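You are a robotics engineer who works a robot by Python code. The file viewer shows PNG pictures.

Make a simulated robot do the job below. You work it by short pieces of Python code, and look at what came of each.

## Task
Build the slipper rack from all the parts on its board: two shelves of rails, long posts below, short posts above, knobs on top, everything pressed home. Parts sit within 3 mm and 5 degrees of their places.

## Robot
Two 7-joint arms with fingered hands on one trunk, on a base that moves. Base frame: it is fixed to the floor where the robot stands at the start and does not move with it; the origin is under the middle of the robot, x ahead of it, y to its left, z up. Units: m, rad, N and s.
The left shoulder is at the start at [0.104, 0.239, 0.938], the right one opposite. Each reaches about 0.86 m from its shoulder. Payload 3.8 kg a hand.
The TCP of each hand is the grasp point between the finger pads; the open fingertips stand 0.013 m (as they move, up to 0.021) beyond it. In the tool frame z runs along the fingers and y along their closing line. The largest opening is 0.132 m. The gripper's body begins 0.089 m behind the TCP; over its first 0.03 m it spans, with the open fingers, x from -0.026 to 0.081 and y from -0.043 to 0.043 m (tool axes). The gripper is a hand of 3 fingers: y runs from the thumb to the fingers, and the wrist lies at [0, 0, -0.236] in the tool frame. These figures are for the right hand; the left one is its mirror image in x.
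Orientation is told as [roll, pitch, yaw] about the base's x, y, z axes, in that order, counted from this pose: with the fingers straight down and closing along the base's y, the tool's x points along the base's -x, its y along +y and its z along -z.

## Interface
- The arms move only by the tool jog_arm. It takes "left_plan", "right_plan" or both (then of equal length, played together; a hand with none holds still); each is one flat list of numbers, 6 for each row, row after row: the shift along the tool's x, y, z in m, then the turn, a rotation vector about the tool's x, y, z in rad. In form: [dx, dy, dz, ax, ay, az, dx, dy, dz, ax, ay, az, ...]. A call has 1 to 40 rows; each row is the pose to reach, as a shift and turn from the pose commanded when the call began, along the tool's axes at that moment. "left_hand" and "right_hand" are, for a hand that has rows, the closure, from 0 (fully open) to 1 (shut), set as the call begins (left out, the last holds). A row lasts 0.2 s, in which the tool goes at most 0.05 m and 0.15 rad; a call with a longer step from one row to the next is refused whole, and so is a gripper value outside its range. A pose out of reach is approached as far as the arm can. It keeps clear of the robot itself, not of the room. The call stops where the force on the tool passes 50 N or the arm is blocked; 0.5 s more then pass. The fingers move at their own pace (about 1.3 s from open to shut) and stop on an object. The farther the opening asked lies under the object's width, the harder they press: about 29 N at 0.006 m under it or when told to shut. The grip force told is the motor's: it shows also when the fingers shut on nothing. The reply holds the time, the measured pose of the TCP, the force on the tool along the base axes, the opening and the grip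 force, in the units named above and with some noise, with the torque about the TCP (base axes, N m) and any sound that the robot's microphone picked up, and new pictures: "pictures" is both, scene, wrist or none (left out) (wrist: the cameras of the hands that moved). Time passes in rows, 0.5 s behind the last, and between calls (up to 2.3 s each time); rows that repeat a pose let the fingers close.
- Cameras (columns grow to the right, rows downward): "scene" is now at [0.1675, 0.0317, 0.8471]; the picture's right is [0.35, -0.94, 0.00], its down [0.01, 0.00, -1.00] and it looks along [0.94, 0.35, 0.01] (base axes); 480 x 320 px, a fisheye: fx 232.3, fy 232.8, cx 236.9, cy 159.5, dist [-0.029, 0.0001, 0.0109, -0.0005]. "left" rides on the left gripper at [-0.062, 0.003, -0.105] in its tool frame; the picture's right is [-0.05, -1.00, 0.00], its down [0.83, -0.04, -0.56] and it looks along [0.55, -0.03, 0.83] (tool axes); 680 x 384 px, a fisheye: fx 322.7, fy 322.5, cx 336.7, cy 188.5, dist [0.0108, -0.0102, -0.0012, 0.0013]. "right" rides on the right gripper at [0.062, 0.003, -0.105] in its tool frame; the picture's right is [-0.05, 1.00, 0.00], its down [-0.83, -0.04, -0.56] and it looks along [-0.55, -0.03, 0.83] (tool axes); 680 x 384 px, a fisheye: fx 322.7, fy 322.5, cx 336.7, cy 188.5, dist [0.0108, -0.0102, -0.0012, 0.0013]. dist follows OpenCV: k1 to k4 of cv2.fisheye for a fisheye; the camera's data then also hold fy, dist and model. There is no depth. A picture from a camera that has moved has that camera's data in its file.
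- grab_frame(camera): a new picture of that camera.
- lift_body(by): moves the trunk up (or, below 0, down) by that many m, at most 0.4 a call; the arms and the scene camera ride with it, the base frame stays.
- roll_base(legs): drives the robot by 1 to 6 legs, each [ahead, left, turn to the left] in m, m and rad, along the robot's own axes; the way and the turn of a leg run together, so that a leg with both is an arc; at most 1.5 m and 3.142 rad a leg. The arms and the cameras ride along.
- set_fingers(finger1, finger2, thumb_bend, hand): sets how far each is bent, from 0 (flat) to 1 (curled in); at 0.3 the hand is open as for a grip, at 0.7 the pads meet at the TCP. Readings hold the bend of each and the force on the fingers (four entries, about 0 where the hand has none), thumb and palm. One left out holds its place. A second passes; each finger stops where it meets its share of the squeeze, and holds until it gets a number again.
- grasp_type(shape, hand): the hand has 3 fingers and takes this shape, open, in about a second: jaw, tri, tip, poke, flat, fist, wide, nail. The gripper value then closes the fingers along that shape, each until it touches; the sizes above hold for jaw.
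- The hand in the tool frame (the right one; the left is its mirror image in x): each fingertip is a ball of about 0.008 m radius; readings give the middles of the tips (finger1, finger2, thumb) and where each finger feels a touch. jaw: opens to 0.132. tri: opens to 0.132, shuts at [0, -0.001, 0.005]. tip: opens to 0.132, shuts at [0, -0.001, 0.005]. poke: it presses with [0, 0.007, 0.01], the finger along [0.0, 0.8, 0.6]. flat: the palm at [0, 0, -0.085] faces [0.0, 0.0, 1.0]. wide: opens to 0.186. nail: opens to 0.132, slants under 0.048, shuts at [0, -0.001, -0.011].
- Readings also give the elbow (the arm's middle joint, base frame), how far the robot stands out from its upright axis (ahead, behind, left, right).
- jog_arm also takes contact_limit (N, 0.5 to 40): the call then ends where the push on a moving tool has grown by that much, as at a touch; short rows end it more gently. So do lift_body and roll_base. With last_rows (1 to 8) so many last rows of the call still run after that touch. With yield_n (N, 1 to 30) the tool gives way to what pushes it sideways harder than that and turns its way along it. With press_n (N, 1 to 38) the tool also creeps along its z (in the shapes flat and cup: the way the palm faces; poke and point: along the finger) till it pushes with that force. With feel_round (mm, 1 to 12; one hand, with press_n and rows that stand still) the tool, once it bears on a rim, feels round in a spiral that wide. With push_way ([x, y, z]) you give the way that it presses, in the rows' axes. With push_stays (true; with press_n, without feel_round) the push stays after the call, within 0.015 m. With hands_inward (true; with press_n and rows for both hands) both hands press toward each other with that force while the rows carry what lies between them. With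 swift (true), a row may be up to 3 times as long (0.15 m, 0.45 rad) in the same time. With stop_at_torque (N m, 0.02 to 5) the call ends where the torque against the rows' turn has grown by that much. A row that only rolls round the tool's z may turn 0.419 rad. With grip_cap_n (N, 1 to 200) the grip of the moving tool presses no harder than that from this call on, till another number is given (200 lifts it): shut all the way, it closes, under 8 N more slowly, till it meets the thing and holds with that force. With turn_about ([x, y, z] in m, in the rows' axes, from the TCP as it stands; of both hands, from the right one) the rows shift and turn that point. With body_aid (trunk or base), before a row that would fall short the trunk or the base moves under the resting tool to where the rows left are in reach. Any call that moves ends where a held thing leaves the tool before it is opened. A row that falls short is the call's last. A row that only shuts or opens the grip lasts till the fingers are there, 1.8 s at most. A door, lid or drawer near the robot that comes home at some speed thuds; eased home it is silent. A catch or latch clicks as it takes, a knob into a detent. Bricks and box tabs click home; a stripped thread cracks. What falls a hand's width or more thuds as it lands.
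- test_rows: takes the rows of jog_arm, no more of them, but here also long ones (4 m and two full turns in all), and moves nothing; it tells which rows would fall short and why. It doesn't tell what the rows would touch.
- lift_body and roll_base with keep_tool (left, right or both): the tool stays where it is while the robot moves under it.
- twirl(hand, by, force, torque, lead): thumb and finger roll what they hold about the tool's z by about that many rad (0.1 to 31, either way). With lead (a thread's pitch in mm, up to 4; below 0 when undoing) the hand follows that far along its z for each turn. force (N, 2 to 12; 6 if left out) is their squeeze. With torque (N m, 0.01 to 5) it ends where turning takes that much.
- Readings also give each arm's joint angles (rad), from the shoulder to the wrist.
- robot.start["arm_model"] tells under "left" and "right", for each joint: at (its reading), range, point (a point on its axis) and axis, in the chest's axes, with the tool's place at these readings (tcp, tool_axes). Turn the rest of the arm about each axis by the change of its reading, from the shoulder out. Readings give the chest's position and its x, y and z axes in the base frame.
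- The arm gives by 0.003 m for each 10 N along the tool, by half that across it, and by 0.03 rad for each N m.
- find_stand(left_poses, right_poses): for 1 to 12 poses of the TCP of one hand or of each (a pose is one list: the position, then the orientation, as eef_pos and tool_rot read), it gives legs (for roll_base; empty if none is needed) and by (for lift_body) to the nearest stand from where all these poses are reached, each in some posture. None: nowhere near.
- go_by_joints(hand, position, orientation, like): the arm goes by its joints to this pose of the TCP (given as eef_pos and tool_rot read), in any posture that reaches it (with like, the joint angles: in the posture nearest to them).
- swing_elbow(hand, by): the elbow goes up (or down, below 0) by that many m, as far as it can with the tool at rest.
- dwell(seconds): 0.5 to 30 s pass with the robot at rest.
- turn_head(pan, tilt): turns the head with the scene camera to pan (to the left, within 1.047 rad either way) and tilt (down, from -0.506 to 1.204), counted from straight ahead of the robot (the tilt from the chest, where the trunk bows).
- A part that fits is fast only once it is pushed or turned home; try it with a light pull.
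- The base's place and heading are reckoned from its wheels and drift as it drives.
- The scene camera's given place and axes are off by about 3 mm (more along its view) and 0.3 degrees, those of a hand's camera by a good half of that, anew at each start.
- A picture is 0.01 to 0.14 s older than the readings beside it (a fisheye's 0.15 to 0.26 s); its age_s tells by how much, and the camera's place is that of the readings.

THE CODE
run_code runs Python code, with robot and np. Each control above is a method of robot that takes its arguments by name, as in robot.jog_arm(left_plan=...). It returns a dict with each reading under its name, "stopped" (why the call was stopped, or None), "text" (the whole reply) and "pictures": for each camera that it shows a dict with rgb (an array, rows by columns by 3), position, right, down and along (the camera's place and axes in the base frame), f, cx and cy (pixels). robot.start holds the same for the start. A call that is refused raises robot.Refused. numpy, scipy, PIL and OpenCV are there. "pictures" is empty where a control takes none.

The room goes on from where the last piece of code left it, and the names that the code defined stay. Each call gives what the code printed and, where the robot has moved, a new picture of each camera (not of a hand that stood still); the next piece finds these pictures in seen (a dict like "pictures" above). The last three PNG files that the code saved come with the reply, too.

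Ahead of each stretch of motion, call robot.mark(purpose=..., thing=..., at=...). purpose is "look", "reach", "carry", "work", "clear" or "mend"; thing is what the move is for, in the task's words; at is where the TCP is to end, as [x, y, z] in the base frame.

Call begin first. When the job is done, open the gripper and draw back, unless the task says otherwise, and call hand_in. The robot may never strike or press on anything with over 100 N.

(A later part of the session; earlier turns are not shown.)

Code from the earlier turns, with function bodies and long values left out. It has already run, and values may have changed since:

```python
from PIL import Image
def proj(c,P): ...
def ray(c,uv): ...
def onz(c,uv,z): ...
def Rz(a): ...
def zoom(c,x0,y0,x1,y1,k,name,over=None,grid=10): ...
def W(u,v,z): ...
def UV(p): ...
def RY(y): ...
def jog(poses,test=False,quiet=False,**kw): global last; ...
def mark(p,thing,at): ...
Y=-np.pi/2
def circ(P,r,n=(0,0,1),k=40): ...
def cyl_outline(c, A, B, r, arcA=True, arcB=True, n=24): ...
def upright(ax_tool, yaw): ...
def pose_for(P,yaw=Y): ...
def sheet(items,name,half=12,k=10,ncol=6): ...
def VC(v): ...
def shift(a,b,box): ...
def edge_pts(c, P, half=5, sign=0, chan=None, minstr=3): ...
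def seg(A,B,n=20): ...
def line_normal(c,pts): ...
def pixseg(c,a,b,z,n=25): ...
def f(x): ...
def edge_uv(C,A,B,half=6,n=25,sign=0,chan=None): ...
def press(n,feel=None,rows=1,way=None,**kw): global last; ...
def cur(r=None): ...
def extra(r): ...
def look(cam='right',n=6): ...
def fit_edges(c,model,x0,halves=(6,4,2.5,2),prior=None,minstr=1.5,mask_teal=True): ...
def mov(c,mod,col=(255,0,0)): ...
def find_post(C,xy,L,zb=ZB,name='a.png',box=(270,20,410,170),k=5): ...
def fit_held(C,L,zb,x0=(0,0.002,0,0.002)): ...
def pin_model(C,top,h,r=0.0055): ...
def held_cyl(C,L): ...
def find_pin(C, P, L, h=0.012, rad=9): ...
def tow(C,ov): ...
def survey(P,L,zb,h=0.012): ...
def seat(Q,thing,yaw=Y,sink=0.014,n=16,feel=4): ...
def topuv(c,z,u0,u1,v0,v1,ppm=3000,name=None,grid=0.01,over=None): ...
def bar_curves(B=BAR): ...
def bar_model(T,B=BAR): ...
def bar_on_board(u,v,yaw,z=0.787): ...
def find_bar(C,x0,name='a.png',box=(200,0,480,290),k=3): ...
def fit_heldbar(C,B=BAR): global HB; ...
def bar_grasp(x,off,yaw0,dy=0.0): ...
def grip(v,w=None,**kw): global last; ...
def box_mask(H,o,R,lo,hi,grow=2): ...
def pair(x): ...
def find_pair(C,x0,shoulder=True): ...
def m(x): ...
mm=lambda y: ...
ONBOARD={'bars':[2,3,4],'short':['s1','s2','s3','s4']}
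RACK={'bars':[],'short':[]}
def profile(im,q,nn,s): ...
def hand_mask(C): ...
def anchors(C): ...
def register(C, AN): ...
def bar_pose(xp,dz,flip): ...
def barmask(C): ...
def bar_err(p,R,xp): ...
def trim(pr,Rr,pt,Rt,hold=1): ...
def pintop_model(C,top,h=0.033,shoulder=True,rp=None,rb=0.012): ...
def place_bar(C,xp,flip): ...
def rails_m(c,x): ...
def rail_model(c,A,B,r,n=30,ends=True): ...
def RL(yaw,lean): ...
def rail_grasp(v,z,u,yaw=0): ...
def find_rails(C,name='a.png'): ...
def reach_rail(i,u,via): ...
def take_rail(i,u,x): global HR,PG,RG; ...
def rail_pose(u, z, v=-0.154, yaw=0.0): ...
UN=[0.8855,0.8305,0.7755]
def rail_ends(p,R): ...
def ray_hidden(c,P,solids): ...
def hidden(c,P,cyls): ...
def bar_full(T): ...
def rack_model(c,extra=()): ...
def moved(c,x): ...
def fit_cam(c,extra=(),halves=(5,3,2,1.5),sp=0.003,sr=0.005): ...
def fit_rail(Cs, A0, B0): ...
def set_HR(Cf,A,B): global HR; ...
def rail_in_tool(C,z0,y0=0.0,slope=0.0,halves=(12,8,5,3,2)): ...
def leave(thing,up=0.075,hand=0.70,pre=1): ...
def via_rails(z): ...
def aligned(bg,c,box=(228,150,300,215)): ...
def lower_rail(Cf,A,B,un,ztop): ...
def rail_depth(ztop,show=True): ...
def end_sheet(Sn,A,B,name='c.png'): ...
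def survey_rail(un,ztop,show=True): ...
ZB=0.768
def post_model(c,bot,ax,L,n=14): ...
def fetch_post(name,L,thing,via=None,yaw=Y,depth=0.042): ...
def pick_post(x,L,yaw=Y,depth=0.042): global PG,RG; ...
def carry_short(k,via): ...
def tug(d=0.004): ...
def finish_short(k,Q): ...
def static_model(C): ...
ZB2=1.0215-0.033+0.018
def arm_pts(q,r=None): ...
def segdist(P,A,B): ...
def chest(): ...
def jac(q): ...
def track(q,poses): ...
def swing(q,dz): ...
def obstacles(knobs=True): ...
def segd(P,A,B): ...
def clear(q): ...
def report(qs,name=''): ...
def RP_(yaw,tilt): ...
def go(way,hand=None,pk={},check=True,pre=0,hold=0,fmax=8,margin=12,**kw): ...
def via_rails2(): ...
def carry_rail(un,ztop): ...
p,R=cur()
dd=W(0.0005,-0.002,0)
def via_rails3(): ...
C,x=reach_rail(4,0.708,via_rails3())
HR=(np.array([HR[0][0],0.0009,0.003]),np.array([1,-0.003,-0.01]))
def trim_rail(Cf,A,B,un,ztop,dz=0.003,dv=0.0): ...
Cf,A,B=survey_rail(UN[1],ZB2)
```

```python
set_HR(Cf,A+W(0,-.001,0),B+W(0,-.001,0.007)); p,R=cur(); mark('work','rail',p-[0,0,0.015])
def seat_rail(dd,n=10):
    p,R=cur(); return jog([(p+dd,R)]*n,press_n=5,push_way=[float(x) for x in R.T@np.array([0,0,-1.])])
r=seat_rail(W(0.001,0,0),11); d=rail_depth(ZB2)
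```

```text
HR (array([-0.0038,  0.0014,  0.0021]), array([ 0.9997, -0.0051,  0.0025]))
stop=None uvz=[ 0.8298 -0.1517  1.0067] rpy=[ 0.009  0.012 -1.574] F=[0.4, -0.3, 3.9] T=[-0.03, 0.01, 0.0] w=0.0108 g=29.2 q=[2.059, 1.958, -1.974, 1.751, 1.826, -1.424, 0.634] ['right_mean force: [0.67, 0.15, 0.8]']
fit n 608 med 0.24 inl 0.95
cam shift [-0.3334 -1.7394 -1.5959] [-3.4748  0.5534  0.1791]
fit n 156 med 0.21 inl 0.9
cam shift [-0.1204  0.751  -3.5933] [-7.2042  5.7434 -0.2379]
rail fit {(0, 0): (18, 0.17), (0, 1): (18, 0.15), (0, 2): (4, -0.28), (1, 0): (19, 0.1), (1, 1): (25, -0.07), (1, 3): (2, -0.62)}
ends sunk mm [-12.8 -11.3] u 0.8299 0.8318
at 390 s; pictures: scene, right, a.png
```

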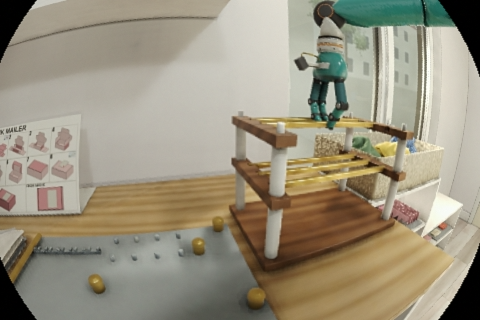

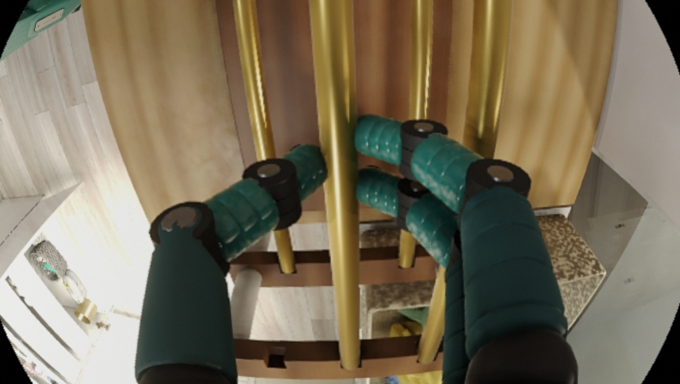

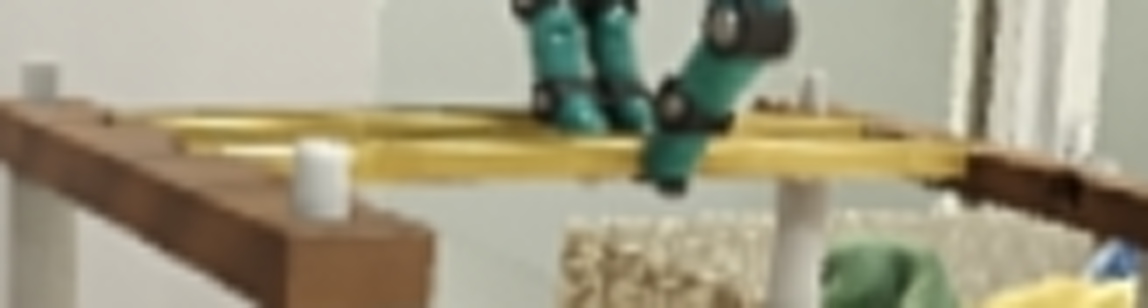

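```python
RACK['rails'].append((UN[1],ZB2-0.005))
leave('rail',0.045,hand=0.80)
C,x=reach_rail(5,0.708,via_rails3()); assert np.abs(x[:2]).max()<0.004
x[1]=np.clip(x[1],-0.001,0.001)
take_rail(5,0.708,x); HR=(np.array([HR[0][0],0.0012,0.0025]),np.array([1,-0.004,-0.004]))
carry_rail(UN[2],ZB2+0.003)
Cf,A,B=survey_rail(UN[2],ZB2)
```

```text
test: 4 every row is in reach
stop=None uvz=[ 0.8292 -0.1521  1.0472] rpy=[ 0.008  0.013 -1.575] F=[0.4, 0.3, -0.7] T=[0.0, 0.0, 0.01] w=0.0254 g=0.1 q=[2.1, 1.967, -1.885, 1.721, 1.841, -1.555, 0.634] []
clearance {'upper': 145, 'elbow': 150, 'fore': 138, 'body': 95, 'cam': 110, 'knuck': 57}
test: 25 every row is in reach
stop=None uvz=[0.7095 0.5198 0.8162] rpy=[ 0.294  0.    -0.004] F=[0.1, 0.7, 0.5] T=[0.0, 0.0, -0.03] w=0.0227 g=0.0 q=[1.681, 0.168, -1.628, 0.752, 1.789, -0.956, -0.176] ['right_mean force: [-0.08, -0.05, 0.15]']
fit n 67 med 0.15 inl 1.0
rails dv,dz,yaw [ 0.1044 -0.7072 -0.5204]
test: 5 every row is in reach
stop=None uvz=[0.7066 0.5265 0.7874] rpy=[0.302 0.    0.004] F=[-0.9, -0.9, 5.3] T=[-0.06, -0.04, -0.01] w=0.023 g=0.1 q=[1.625, 0.091, -1.613, 0.621, 1.778, -0.937, -0.251] []
fit n 66 med 0.13 inl 0.98
rails dv,dz,yaw [ 0.1644 -0.5803  1.4067]
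rail in tool before closing [-3.7716  2.0591  5.6082]
stop=None uvz=[0.7071 0.5264 0.7865] rpy=[0.302 0.    0.004] F=[0.2, 0.8, -0.9] T=[-0.04, -0.01, 0.02] w=0.0111 g=28.9 q=[1.623, 0.089, -1.614, 0.621, 1.777, -0.934, -0.251] [[0.0119, 0.013, 0.0048], [-0.0112, 0.0128, 0.0046], [-0.0003, -0.0104, 0.0033]] [13.9, 13.9, 0.0, 0.0, 26.7, 0.0] ['right_mean force: [-0.06, 0.11, 1.41]']
rail clearance mm [56. 52. 53. 50. 45. 42. 41. 40. 41. 43. 33. 21. 12.  9.]
clearance {'upper': 150, 'elbow': 156, 'fore': 165, 'body': 99, 'cam': 108, 'knuck': 68}
test: 31 every row is in reach
stop=None uvz=[ 0.7724 -0.1527  1.0227] rpy=[ 0.    -0.002 -1.579] F=[-0.1, -0.3, -0.1] T=[-0.01, -0.05, -0.04] w=0.0106 g=29.0 q=[2.105, 2.114, -1.899, 1.974, 1.784, -1.545, 0.749] ['right_mean force: [-0.16, 0.02, -0.68]']
dead reckoning v -2.358853701345698
fit n 129 med 0.4 inl 0.8
cam shift [-0.0936 -0.2037 -2.0205] [-0.1622  0.101  -0.3411]
fit n 595 med 0.24 inl 0.94
cam shift [-0.2537 -1.7167 -0.8931] [-2.9945  2.491   0.6057]
rail fit {(0, 0): (19, -0.05), (0, 1): (24, -0.08), (0, 2): (8, 0.03), (1, 0): (25, -0.17), (1, 1): (26, -0.41), (1, 2): (9, 0.05), (1, 3): (5, 0.01)}
right end vs pocket mm [-2.3 -2.1  5.5] left end [ 0.3 -2.2 -2.9]
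at 408 s; pictures: scene, right, a.png, c.png
```

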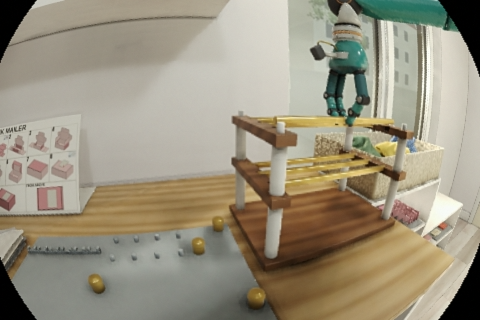

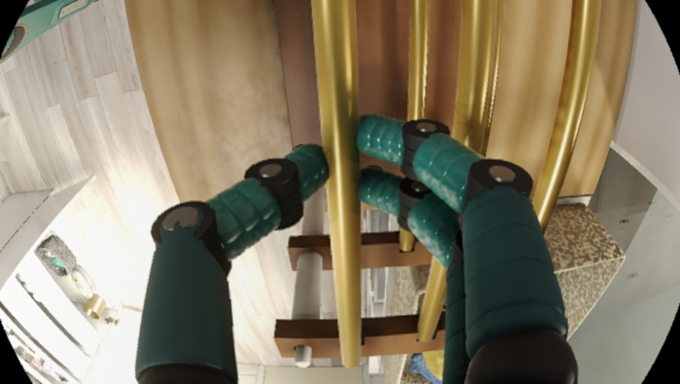

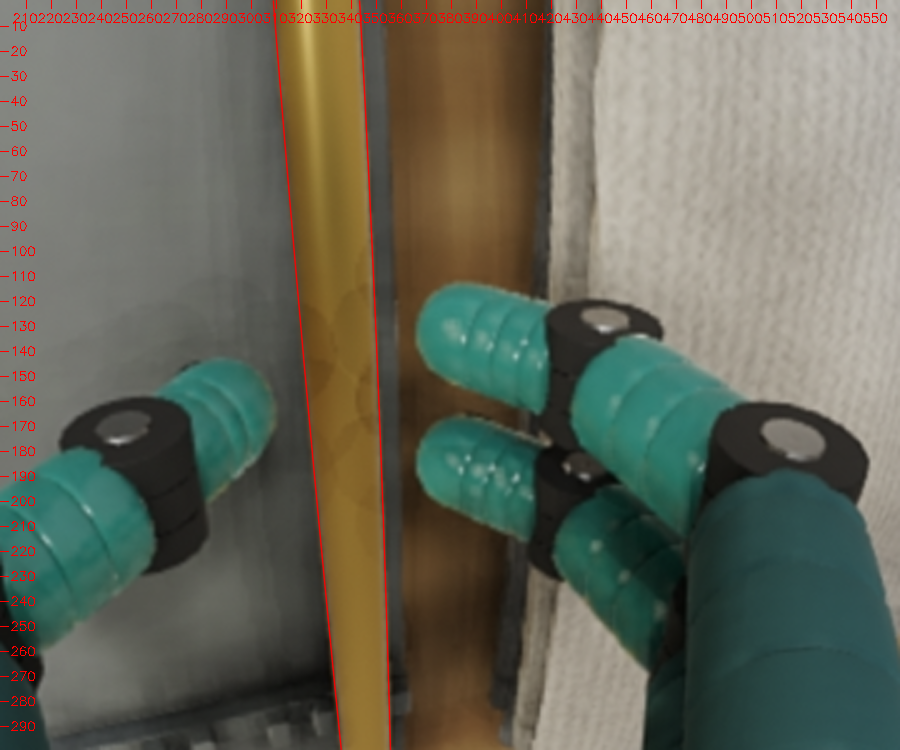

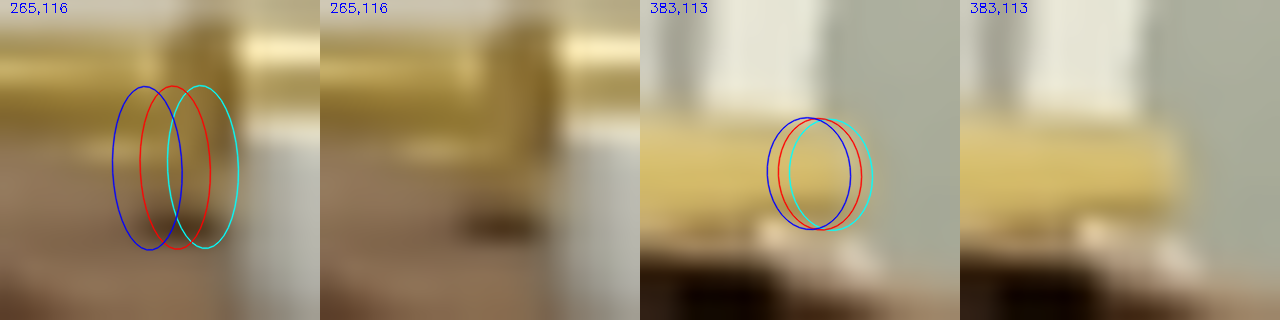

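```python
C=look(); Sx=look('scene',12); A0,B0=rail_ends(C['p'],C['R']); ex=[('cyl',A0,B0,0.010)]
Cf=fit_cam(moved(C,np.r_[W(0,0.0005,-0.0035),W(-0.007,0.004,0)]),ex,sp=0.004,sr=0.008); Sf=fit_cam(Sx,ex,halves=(3,2,1.5,1.2))
A,B=fit_rail([Cf],*rail_ends(Cf['p'],Cf['R'])); print(((UV(A)-[UN[2],-0.3135,ZB2+.007])*1000).round(1),((UV(B)-[UN[2],0.0055,ZB2+.007])*1000).round(1))
# fix the left end on the head camera's ray through the end face
uv=np.array([265+201/20-.5,116+97/20-.5]); d=ray(Sf,uv)[0]; o=Sf['position']; B2=o+d*(UV(B)[0]-UV(o)[0])/UV(d)[0]
print('left end by head camera',((UV(B2)-[UN[2],0.0055,ZB2+.007])*1000).round(1))
A2=A+W(0,UV(B2-B)[1],0); A2[2]=ZB2+0.007+0.005; end_sheet(Sf,A2,B2)
```

```text
fit n 124 med 0.36 inl 0.77
cam shift [0.7315 0.4137 0.2869] [ 0.7154 -0.1826 -0.5346]
fit n 595 med 0.24 inl 0.95
cam shift [-0.2977 -1.7175 -0.9025] [-3.0054  2.4714  0.6564]
rail fit {(0, 0): (20, -0.01), (0, 1): (24, 0.08), (0, 2): (9, -0.01)}
[-2.1 -2.7  5.2] [ 1.4 -2.8  3.1]
left end by head camera [ 1.4 -4.9  2.7]
at 408 s; pictures: c.png
```

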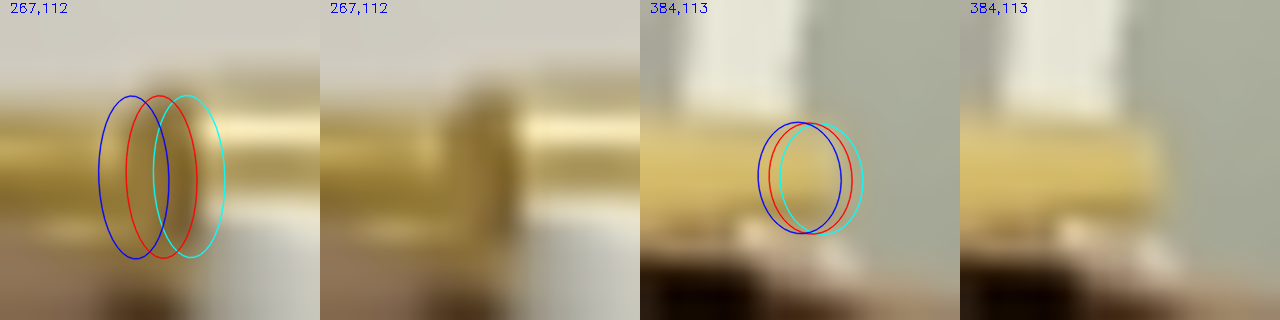

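```python
A3=W(UN[2]-0.0021,-0.3135-0.004,ZB2+0.007+0.005); B3=W(UN[2]+0.0007,0.0055-0.004,ZB2+0.007+0.003)
trim_rail(Cf,A3,B3,UN[2],ZB2,0.003,-0.0013)
C=look(); Sx=look('scene',12); A0,B0=rail_ends(C['p'],C['R']); ex=[('cyl',A0,B0,0.010)]; print('DR',(UV(A0+B0)[1]/2+0.154)*1000)
Cf=fit_cam(C,ex); Sf=fit_cam(Sx,ex,halves=(3,2,1.5,1.2))
A,B=fit_rail([Cf],*rail_ends(Cf['p'],Cf['R'])); print(((UV(A)-[UN[2],-0.3135,ZB2+.007])*1000).round(1),((UV(B)-[UN[2],0.0055,ZB2+.007])*1000).round(1))
end_sheet(Sf,A,B)
```

```text
HR (array([-0.0056,  0.0017,  0.0028]), array([ 1.0001,  0.0005, -0.0026]))
stop=None uvz=[ 0.7746 -0.1486  1.0221] rpy=[ 0.002  0.006 -1.572] F=[0.2, 0.1, -0.6] T=[0.03, 0.01, 0.0] w=0.0106 g=29.1 q=[2.103, 2.112, -1.901, 1.974, 1.787, -1.532, 0.742] ['right_mean force: [0.49, 0.11, -0.33]']
DR -0.46720807215092086
fit n 141 med 0.34 inl 0.81
cam shift [-0.2003 -1.8436 -1.9168] [ 0.0013  0.9515 -0.1767]
fit n 592 med 0.24 inl 0.94
cam shift [-0.2097 -1.7893 -0.7925] [-2.7952  2.6799  0.1218]
rail fit {(0, 0): (19, 0.02), (0, 1): (23, 0.11), (0, 2): (8, -0.03)}
[ 0.  -2.7  1.5] [ 0.7 -2.7  5. ]
at 408 s; pictures: scene, c.png
```

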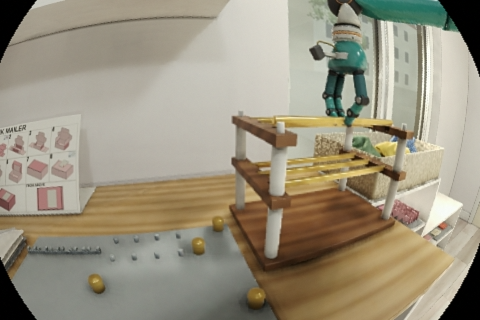

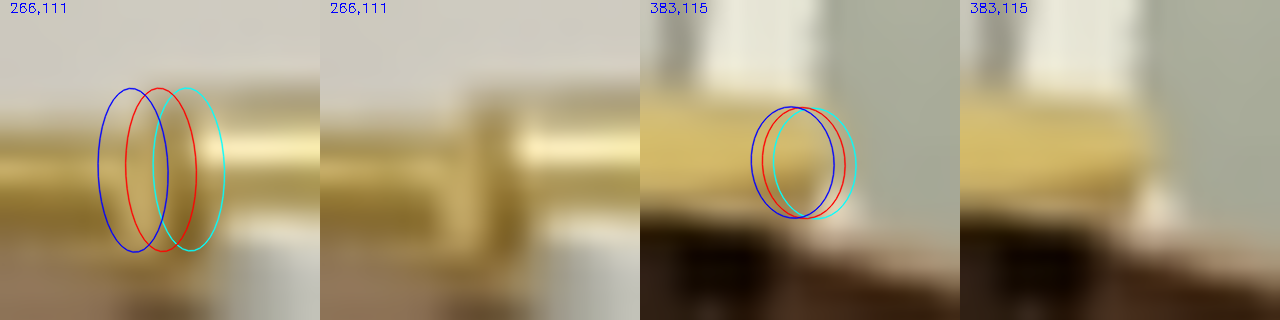

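```python
import inspect
p,R=cur(); print(UV(p),R)
```

```text
[ 0.7742 -0.1488  1.0216] [[-0.1379  0.9904  0.    ]
 [ 0.9904  0.1379  0.0057]
 [ 0.0056  0.0008 -1.    ]]
at 408 s; pictures: none, as the robot has not moved
```

```python
p,R=cur()
mark('work','rail',p-[0,0,0.016])
r=seat_rail(W(0,0.0004,0),11)
print(rail_depth(ZB2))
```

```text
stop=None uvz=[ 0.7744 -0.1478  1.0051] rpy=[ 0.006  0.005 -1.57 ] F=[1.1, -1.1, 5.3] T=[-0.02, 0.02, -0.01] w=0.0106 g=28.9 q=[2.072, 2.105, -1.927, 1.984, 1.772, -1.475, 0.744] ['right_mean force: [0.35, 0.08, 0.09]']
fit n 565 med 0.23 inl 0.97
cam shift [-0.3181 -1.5031 -1.1765] [-3.3893  2.2985  0.1324]
fit n 143 med 0.33 inl 0.85
cam shift [ 0.1376 -0.8255 -1.4473] [-0.509   0.147  -0.2897]
rail fit {(0, 0): (12, 0.02), (0, 1): (21, 0.04), (1, 0): (14, 0.22), (1, 1): (17, 0.18), (1, 3): (4, 0.03)}
ends sunk mm [-15.    1.1] u 0.7746 0.7777
[-15.0221   1.0953]
at 411 s; pictures: scene, right, a.png
```

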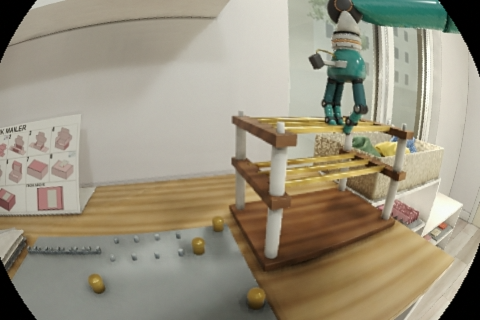

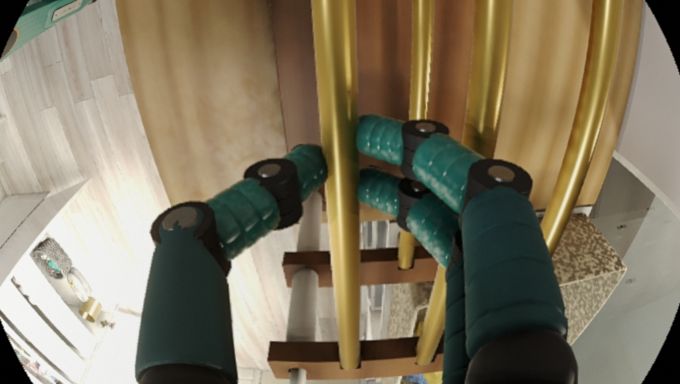

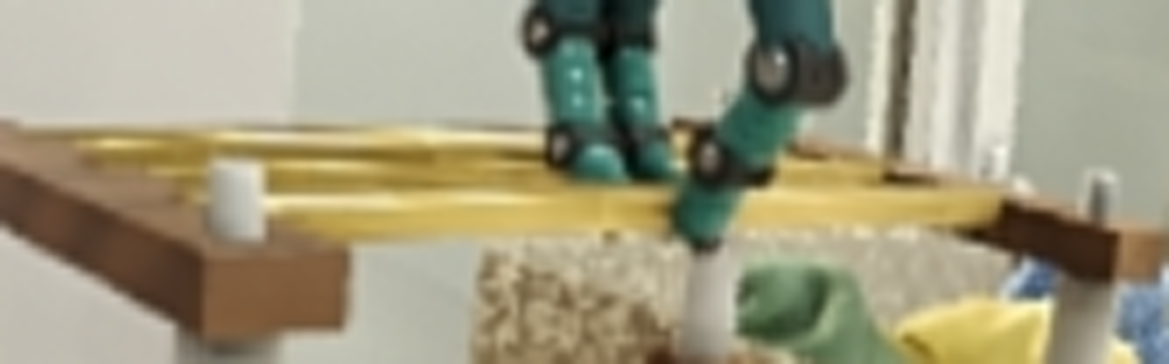

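```python
C=look(); Sx=look('scene',4)
zoom(C,300,310,400,384,9,'a.png',grid=0)
zoom(Sx,235,105,315,150,13,'b.png',grid=0)
print(UV(cur()[0]))
```

```text
[ 0.7741 -0.1481  1.0056]
at 411 s; pictures: a.png, b.png
```

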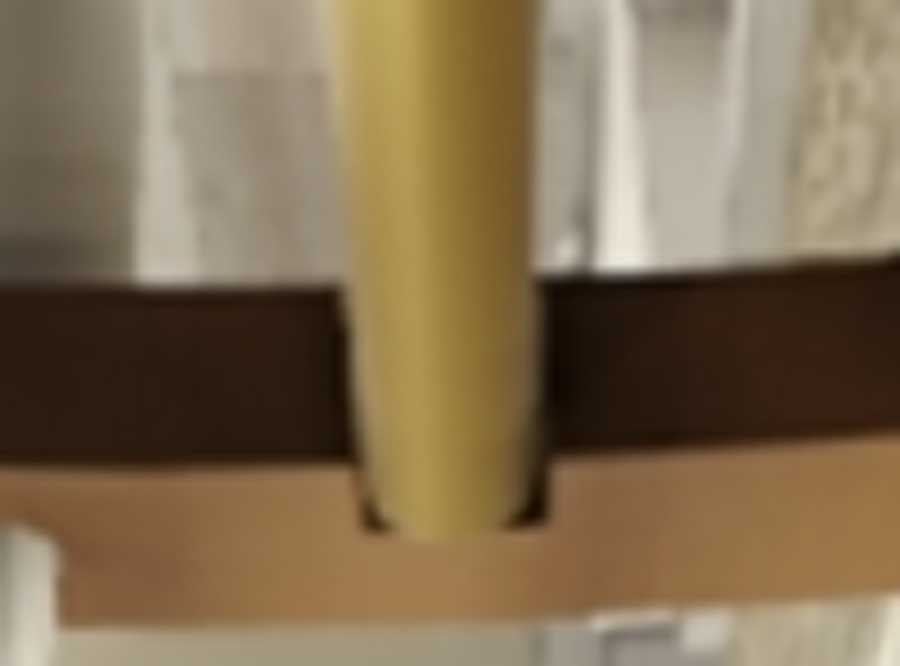

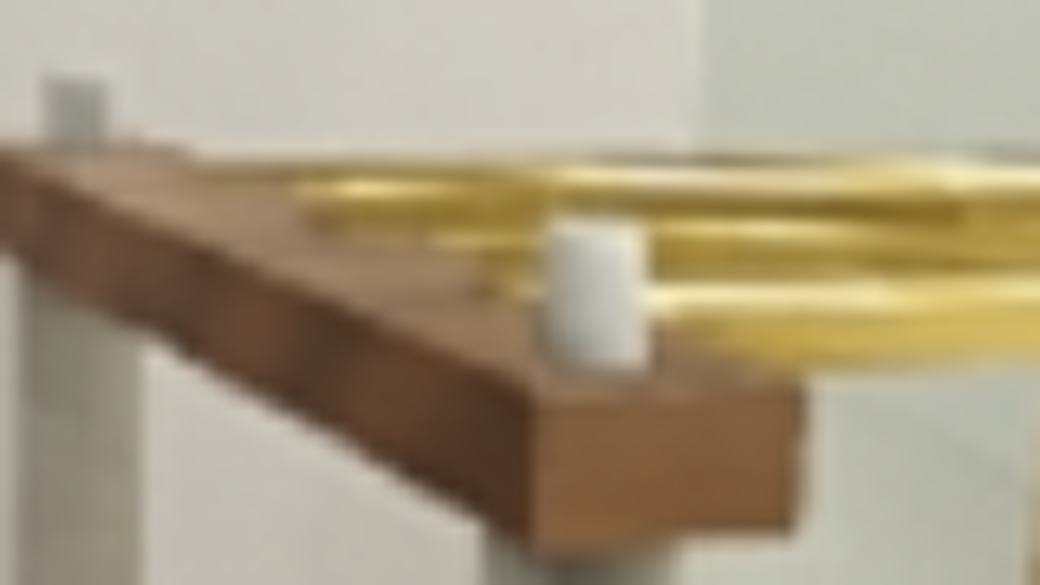

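```python
A0,B0=rail_ends(C['p'],C['R']); print(UV(A0),UV(B0))
Sx=look('scene',12); Sf=fit_cam(Sx,[('cyl',A0,B0,0.010)],halves=(3,2,1.5,1.2))
print(RACK)
```

```text
[ 0.776  -0.3133  1.0015] [0.7756 0.0057 1.004 ]
fit n 571 med 0.23 inl 0.95
cam shift [-0.3204 -1.4855 -1.2371] [-3.4729  2.2033  0.0991]
{'bars': [(array([0.8211, 0.1251, 0.909 ]), array([[-0.9905,  0.1376,  0.    ],
       [-0.1376, -0.9905,  0.    ],
       [ 0.    ,  0.    ,  1.    ]])), (array([ 0.8665, -0.2017,  0.909 ]), array([[ 0.9905, -0.1376,  0.    ],
       [ 0.1376,  0.9905,  0.    ],
       [ 0.    ,  0.    ,  1.    ]])), (array([ 0.8665, -0.2017,  1.0065]), array([[ 0.9905, -0.1376,  0.    ],
       [ 0.1376,  0.9905,  0.    ],
       [ 0.    ,  0.    ,  1.    ]])), (array([0.8211, 0.1251, 1.0065]), array([[-0.9905,  0.1376,  0.    ],
       [-0.1376, -0.9905,  0.    ],
       [ 0.    ,  0.    ,  1.    ]]))], 'short': ['FR', 'FL', 'NR', 'NL'], 'rails': [(0.8855, 0.903), (0.8305, 0.904), (0.7755, 0.904), (0.8855, 1.0015), (0.8305, 1.0015)], 'knobs': []}
at 411 s; pictures: none, as the robot has not moved
```

```python
Ah,Bh=W(0.7755,-0.3135,1.0015),W(0.7755,0.0055,1.0015)
Br=W(0.7755,0.0055,1.0135)
ov=mov(Sf,rail_model(Sf,Ah,Bh,0.007),(0,200,0))+mov(Sf,rail_model(Sf,Ah,Br,0.007),(255,0,0))
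for u in UN[:2]:
    ov+=mov(Sf,rail_model(Sf,W(u,-0.3135,1.0015),W(u,0.0055,1.0015),0.007),(0,0,255))
zoom(Sf,245,108,335,142,14,'a.png',over=ov,grid=0)
zoom(Sf,245,108,335,142,14,'b.png',grid=0)
```

```text
at 411 s; pictures: a.png, b.png
```

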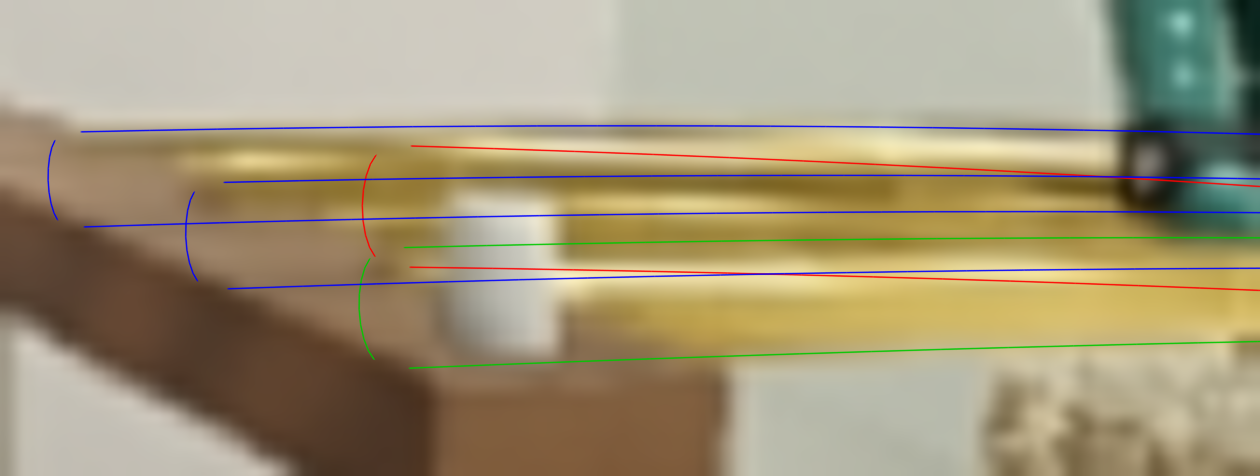

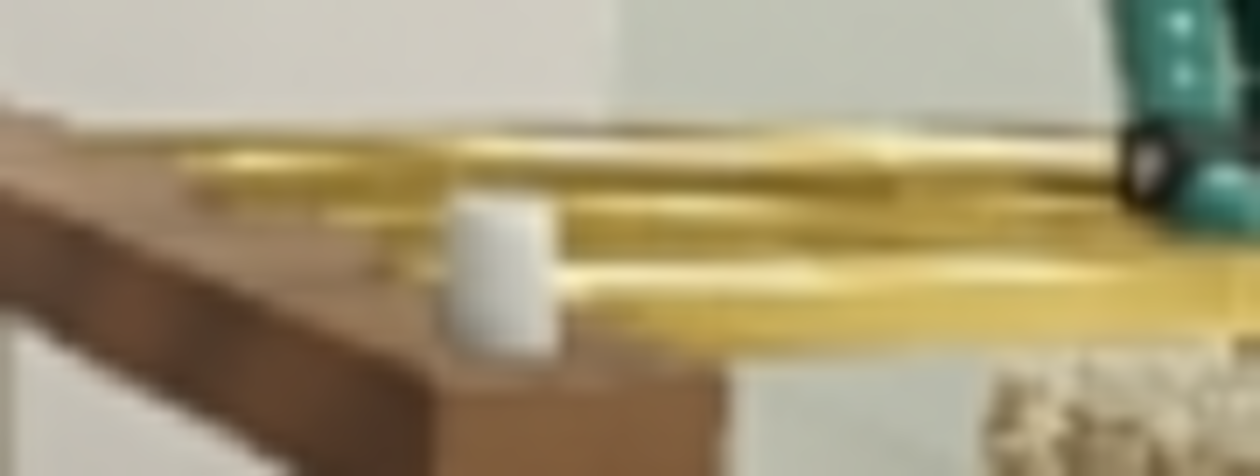

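```python
RACK['rails'].append((UN[2],ZB2-0.005))
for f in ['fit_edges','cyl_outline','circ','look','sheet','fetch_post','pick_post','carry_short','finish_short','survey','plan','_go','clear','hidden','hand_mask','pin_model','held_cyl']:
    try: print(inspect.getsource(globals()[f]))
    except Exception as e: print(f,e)
print(ONBOARD)
ims=[zoom(Sf,x-20,y-20,x+20,y+20,10,None,grid=0) for x,y in[(256,298),(198,245),(218,224),(96,283)]]
Image.fromarray(np.hstack(ims)).save('a.png')
```

```text
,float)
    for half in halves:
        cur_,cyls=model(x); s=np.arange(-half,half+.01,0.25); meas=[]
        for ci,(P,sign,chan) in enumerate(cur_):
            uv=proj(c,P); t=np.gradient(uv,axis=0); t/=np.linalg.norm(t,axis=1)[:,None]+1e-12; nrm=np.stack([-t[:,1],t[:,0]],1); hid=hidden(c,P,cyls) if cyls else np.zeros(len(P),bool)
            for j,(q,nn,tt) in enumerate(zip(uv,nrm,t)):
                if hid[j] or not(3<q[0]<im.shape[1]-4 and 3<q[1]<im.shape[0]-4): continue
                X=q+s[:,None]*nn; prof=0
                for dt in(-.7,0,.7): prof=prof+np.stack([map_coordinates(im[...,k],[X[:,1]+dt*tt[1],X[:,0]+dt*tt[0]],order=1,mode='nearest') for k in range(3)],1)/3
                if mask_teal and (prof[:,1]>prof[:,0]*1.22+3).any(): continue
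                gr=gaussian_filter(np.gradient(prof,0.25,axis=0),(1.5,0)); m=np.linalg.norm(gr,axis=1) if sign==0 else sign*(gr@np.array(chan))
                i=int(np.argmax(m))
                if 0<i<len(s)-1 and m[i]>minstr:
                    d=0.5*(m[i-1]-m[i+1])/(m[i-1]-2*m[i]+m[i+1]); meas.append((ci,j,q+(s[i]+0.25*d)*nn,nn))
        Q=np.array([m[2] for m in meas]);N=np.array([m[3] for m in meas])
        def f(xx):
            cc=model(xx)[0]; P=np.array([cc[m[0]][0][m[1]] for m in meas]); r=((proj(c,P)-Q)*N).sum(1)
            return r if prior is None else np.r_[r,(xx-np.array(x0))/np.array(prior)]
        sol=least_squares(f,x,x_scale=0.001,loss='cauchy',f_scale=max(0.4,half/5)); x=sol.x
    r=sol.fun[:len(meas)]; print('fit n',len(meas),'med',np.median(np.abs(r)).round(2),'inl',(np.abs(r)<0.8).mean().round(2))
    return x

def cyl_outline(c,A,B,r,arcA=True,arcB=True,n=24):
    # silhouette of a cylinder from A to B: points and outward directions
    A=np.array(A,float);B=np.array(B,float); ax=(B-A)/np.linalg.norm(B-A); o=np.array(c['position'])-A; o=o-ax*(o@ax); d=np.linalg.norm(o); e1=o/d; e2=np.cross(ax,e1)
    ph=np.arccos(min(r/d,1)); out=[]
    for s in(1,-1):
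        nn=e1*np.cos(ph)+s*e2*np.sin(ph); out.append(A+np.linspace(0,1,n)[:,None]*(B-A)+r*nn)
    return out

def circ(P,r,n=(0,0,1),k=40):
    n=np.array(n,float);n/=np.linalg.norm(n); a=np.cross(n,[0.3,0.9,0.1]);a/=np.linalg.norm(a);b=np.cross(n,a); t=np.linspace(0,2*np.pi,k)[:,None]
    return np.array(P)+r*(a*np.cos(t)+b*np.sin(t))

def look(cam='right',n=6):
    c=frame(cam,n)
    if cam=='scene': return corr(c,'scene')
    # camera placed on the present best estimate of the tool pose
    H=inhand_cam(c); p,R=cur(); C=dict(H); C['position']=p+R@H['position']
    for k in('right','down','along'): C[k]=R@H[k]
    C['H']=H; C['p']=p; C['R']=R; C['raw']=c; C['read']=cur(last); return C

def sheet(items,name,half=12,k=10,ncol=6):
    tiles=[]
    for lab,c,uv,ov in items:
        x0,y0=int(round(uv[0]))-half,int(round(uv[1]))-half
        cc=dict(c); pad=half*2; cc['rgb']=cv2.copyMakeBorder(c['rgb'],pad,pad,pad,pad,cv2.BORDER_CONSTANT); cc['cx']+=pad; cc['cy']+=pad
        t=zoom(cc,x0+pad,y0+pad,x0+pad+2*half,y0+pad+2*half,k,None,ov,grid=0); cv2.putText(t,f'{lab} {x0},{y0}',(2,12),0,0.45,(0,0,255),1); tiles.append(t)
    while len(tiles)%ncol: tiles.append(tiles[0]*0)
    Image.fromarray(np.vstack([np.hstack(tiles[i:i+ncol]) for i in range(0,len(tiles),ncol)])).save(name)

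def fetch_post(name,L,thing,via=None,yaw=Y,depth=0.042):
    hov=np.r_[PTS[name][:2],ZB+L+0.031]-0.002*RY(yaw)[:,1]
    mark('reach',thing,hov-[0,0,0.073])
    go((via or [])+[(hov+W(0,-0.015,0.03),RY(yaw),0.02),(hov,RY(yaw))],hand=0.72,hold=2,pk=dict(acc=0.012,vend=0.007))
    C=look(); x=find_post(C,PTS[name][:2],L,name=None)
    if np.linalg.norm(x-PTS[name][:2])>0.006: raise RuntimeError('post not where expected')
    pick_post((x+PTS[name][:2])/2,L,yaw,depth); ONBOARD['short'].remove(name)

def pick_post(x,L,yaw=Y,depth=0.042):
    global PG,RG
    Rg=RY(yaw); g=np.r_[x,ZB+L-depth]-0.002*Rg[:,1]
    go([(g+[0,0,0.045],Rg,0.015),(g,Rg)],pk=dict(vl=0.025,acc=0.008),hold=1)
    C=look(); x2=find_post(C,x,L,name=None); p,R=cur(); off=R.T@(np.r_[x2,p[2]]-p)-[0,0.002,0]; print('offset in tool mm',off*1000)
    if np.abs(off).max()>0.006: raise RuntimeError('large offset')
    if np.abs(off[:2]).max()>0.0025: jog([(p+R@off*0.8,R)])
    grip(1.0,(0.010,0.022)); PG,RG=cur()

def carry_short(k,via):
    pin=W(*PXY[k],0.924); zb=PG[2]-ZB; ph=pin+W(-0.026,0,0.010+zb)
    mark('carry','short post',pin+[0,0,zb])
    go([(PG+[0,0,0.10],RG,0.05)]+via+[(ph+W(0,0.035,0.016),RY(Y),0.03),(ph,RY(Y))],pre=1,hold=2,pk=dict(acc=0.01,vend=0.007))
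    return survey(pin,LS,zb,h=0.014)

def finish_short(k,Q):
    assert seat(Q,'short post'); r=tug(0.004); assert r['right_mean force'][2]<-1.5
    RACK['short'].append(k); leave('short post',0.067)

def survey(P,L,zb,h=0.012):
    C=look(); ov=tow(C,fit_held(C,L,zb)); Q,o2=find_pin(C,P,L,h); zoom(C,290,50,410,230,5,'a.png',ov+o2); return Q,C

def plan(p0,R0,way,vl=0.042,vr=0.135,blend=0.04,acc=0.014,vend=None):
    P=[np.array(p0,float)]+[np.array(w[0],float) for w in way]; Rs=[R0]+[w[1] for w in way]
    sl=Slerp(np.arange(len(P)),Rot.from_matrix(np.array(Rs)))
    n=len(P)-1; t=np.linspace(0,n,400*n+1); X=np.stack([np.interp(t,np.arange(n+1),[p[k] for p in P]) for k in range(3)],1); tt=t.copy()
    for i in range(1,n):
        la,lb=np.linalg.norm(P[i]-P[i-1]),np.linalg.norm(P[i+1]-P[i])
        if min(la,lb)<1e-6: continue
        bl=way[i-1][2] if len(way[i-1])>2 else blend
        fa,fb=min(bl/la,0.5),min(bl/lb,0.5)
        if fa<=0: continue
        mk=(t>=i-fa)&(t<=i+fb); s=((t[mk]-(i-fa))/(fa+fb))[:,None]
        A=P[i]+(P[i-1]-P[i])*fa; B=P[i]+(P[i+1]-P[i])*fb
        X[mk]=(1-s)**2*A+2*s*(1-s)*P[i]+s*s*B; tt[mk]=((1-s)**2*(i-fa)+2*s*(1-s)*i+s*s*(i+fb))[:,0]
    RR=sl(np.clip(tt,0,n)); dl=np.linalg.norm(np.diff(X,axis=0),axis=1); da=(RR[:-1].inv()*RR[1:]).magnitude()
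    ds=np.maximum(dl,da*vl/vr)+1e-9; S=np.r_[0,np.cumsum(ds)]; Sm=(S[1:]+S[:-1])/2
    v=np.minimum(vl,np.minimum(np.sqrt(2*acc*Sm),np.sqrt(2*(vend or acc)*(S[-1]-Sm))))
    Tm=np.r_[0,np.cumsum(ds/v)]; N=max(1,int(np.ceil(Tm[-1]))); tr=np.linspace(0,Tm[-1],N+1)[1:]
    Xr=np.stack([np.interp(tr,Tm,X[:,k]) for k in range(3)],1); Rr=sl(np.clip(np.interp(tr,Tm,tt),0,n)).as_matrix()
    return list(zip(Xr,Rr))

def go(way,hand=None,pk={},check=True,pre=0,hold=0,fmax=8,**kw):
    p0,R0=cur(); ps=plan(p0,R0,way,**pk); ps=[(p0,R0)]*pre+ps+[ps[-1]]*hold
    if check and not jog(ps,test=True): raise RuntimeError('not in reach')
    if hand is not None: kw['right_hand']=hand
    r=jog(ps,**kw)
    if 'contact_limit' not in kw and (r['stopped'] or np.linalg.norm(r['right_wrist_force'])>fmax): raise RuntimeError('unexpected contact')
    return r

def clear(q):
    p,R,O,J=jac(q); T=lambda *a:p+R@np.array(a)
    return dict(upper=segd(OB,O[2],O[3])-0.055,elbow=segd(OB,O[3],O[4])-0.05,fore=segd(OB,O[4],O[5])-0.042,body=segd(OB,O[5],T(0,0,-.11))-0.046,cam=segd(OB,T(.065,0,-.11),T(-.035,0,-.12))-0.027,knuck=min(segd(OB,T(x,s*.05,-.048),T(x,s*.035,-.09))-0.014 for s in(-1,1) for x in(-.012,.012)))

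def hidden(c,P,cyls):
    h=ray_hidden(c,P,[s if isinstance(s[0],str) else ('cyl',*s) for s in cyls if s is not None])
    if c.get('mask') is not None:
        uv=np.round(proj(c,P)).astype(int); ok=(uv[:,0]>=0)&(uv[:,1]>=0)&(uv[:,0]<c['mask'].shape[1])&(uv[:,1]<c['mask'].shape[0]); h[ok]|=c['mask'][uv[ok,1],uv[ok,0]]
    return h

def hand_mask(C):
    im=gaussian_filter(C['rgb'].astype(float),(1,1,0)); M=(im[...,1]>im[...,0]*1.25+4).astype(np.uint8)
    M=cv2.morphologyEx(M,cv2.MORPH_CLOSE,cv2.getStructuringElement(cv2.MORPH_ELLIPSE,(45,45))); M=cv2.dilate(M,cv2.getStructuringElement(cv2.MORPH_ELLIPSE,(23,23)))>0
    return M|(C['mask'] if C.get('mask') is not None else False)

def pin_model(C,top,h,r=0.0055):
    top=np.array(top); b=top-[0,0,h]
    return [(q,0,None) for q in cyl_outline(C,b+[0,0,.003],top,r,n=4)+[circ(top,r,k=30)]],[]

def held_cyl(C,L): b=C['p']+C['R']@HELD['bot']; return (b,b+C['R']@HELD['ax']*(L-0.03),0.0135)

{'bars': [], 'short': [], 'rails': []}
at 411 s; pictures: a.png
```

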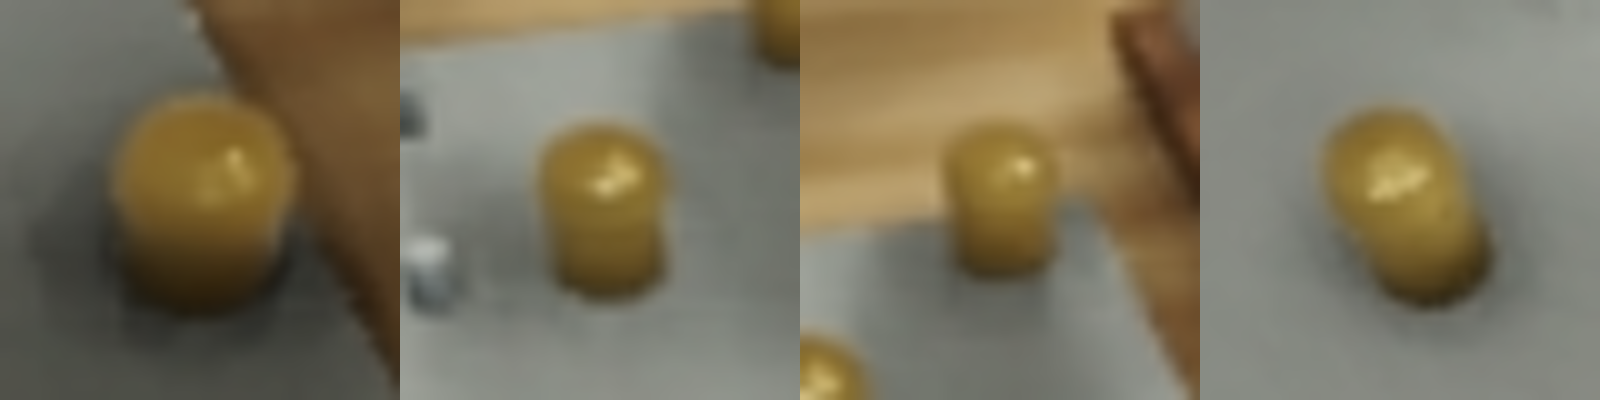

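```python
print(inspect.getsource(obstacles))
def ell_outline(c,O,ax,r,h,k=40):
    # silhouette of a spheroid: radius r across, semi-axis h along ax
    ax=ax/np.linalg.norm(ax); M=r*(np.eye(3)-np.outer(ax,ax))+h*np.outer(ax,ax); o=np.linalg.solve(M,np.array(c['position'])-O); d=np.linalg.norm(o)
    return O+circ(o/d**2,np.sqrt(1-1/d**2),o,k)@M.T
def in_ell(c,P,O,ax,r,h):
    M=r*(np.eye(3)-np.outer(ax,ax))+h*np.outer(ax,ax); Mi=np.linalg.inv(M); o=Mi@(np.array(c['position'])-O); Q=(P-O)@Mi.T; d=Q-o; d/=np.linalg.norm(d,axis=1)[:,None]
    return np.linalg.norm(np.cross(o,d),axis=1)<0.99
KN=dict(r1=0.011,r2=0.0125,hc=0.022,h2=0.009)
def knob_model(c,b,ax=np.array([0,0,1.]),K=None):
    K=K or KN; O=b+ax*K['hc']; cv_=cyl_outline(c,b+ax*.001,b+ax*(K['hc']-0.005),K['r1'],n=8)+[circ(b,K['r1'],ax,k=36),ell_outline(c,O,ax,K['r2'],K['h2'])]
    so=[('cyl',b,O,K['r1']),('cyl',O-ax*K['h2']*.3,O+ax*K['h2']*.3,K['r2']*.95)]
    return [(q,0,None) for q in cv_],so
KP={'K1':(0.645,0.078),'K2':(0.795,0.125),'K3':(0.85,0.083),'K4':(0.718,0.328)}
for k,(x,y) in zip(KP,[(256,298),(198,245),(218,224),(96,283)]):
    KP[k]=UV(onz(Sf,[x,y],ZB+0.016)).ravel()[:2]
print(KP)
def allk(x):
    K=dict(r1=x[8],r2=x[9],hc=x[10],h2=x[11]); cv_=[];so=[]
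    for i in range(4):
        a,b=knob_model(Sf,W(x[2*i],x[2*i+1],ZB),K=K); cv_+=a; so+=b
    return cv_,so
x=fit_edges(Sf,allk,np.r_[np.concatenate(list(KP.values())),0.011,0.0125,0.022,0.009],halves=(3,2,1.5,1.2),mask_teal=False); print(x)
ov=mov(Sf,allk(x))
ims=[zoom(Sf,x_-20,y-20,x_+20,y+20,10,None,over=ov,grid=0) for x_,y in[(256,298),(198,245),(218,224),(96,283)]]
Image.fromarray(np.hstack(ims)).save('a.png')
for n in ['R0','R1','R2','R3','Ra','Rb','Rc_','R4','R4b','R5','R6','R7','C3','C5','C2','L0','L2']:
    c_=globals()[n]; print(n,UV(np.array(c_['position'])),[tuple(proj(c_,W(*KP[k],ZB+.016)).ravel().round()) for k in KP])
```

```text
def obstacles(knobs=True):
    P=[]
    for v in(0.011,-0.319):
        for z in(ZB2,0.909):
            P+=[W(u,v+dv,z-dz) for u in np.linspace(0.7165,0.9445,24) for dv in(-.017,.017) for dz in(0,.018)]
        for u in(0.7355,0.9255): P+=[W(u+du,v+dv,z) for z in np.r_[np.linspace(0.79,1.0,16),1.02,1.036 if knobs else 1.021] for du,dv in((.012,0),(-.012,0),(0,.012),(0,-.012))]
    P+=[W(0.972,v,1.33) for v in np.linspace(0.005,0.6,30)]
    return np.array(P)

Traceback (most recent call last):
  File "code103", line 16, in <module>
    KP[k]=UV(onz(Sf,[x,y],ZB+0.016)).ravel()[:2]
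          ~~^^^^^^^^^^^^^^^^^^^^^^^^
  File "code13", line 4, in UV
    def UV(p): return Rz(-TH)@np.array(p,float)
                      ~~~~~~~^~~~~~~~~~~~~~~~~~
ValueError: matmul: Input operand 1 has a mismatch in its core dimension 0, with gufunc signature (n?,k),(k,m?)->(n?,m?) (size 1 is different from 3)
at 411 s; pictures: none, as the robot has not moved
```

```python
for k,(x,y) in zip(KP,[(256,298),(198,245),(218,224),(96,283)]):
    KP[k]=UV(onz(Sf,[x,y],ZB+0.016).ravel())[:2]
print(KP)
def allk(x):
    K=dict(r1=x[8],r2=x[9],hc=x[10],h2=x[11]); cv_=[];so=[]
    for i in range(4):
        a,b=knob_model(Sf,W(x[2*i],x[2*i+1],ZB),K=K); cv_+=a; so+=b
    return cv_,so
x=fit_edges(Sf,allk,np.r_[np.concatenate(list(KP.values())),0.011,0.0125,0.022,0.009],halves=(3,2,1.5,1.2),mask_teal=False); print(x); xk=x
ov=mov(Sf,allk(x))
ims=[zoom(Sf,x_-20,y-20,x_+20,y+20,10,None,over=ov,grid=0) for x_,y in[(256,298),(198,245),(218,224),(96,283)]]
Image.fromarray(np.hstack(ims)).save('a.png')
for n in ['R0','R1','R2','R3','Ra','Rb','Rc_','R4','R4b','R5','R6','R7','C3','C5','C2','L0','L2']:
    c_=globals()[n]; print(n,UV(np.array(c_['position'])),[tuple(int(v) for v in proj(c_,W(*KP[k],ZB+.016)).ravel().round()) for k in KP])
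```

```text
{'K1': array([0.6428, 0.0736]), 'K2': array([0.7964, 0.1345]), 'K3': array([0.8607, 0.0805]), 'K4': array([0.7116, 0.3248])}
fit n 234 med 0.15 inl 0.98
[0.6431 0.0738 0.7967 0.1348 0.8654 0.0804 0.713  0.3254 0.0116 0.0129 0.0213 0.0109]
R0 [ 0.3083 -0.0328  1.2029] [(437, 203), (466, 258), (439, 284), (556, 209)]
R1 [ 0.3091 -0.0321  1.3631] [(417, 157), (445, 210), (424, 234), (521, 168)]
R2 [0.5205 0.3041 1.427 ] [(206, 12), (209, 89), (181, 106), (305, 87)]
R3 [0.8612 0.2314 1.0516] [(148, 180), (270, 114), (345, 163), (154, -75)]
Ra [0.8565 0.234  0.9751] [(118, 228), (256, 157), (353, 215), (101, -84)]
Rb [0.8599 0.2348 0.9762] [(116, 229), (253, 161), (348, 219), (102, -80)]
Rc_ [0.8564 0.2346 1.0256] [(141, 199), (270, 132), (351, 184), (143, -74)]
R4 [ 0.9017 -0.2541  1.0119] [(36, -214), (182, -318), (253, -310), (122, -364)]
R4b [ 0.9017 -0.2541  1.0119] [(36, -214), (182, -318), (253, -310), (122, -364)]
R5 [ 0.9206 -0.2609  1.0064] [(26, -210), (167, -315), (234, -310), (113, -359)]
R6 [ 0.9206 -0.2609  1.0064] [(26, -209), (167, -315), (234, -310), (113, -359)]
R7 [ 0.9238 -0.2581  0.9882] [(19, -209), (161, -321), (230, -318), (108, -363)]
C3 [0.8611 0.2315 1.0519] [(148, 179), (270, 113), (345, 162), (153, -76)]
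C5 [ 0.9208 -0.2605  1.007 ] [(25, -209), (166, -315), (233, -310), (112, -360)]
C2 [0.753  0.0118 1.1107] [(386, -114), (450, 33), (398, 92), (592, -15)]
L0 [0.3943 0.2815 1.1967] [(482, -164), (421, -244), (451, -262), (280, -205)]
L2 [0.4006 0.6047 1.4205] [(583, 66), (601, 5), (623, 4), (535, -31)]
at 411 s; pictures: a.png
```

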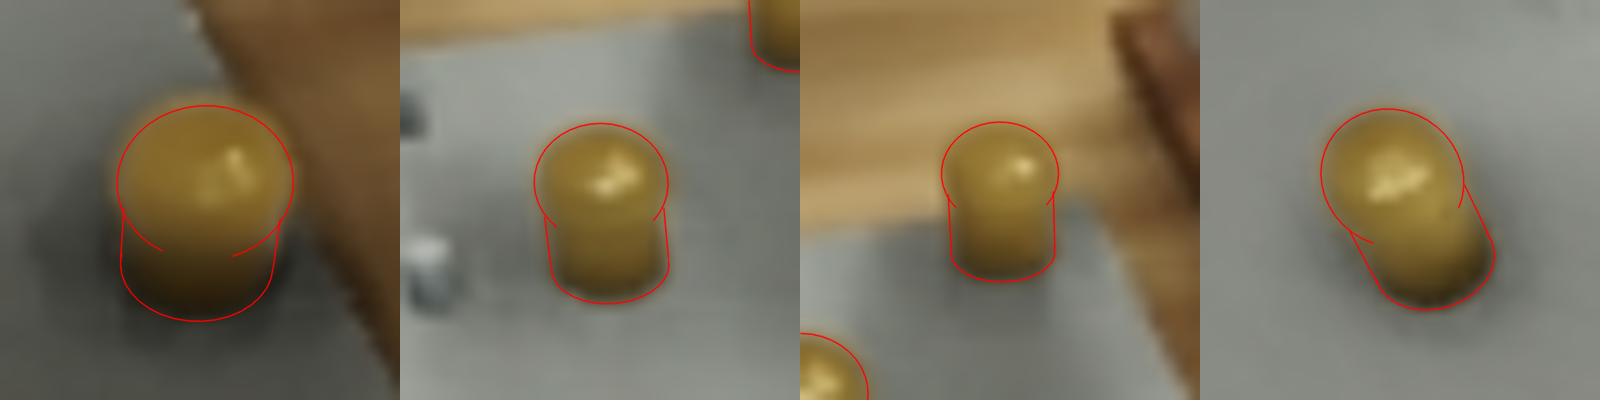

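```python
KN.update(r1=0.0116,r2=0.0129,hc=0.0213,h2=0.0109)
for i,k in enumerate(KP): KP[k]=xk[2*i:2*i+2].copy()
it=[]
for n in ['Ra','Rb','Rc_','C3','C2']:
    c_=globals()[n]
    for k in KP:
        uv=proj(c_,W(*KP[k],ZB+.016)).ravel()
        if 20<uv[0]<660 and 20<uv[1]<364: it.append((n+k,c_,uv,mov(c_,knob_model(c_,W(*KP[k],ZB)))))
sheet(it,'a.png',half=32,k=4,ncol=5)
```

```text
at 411 s; pictures: a.png
```

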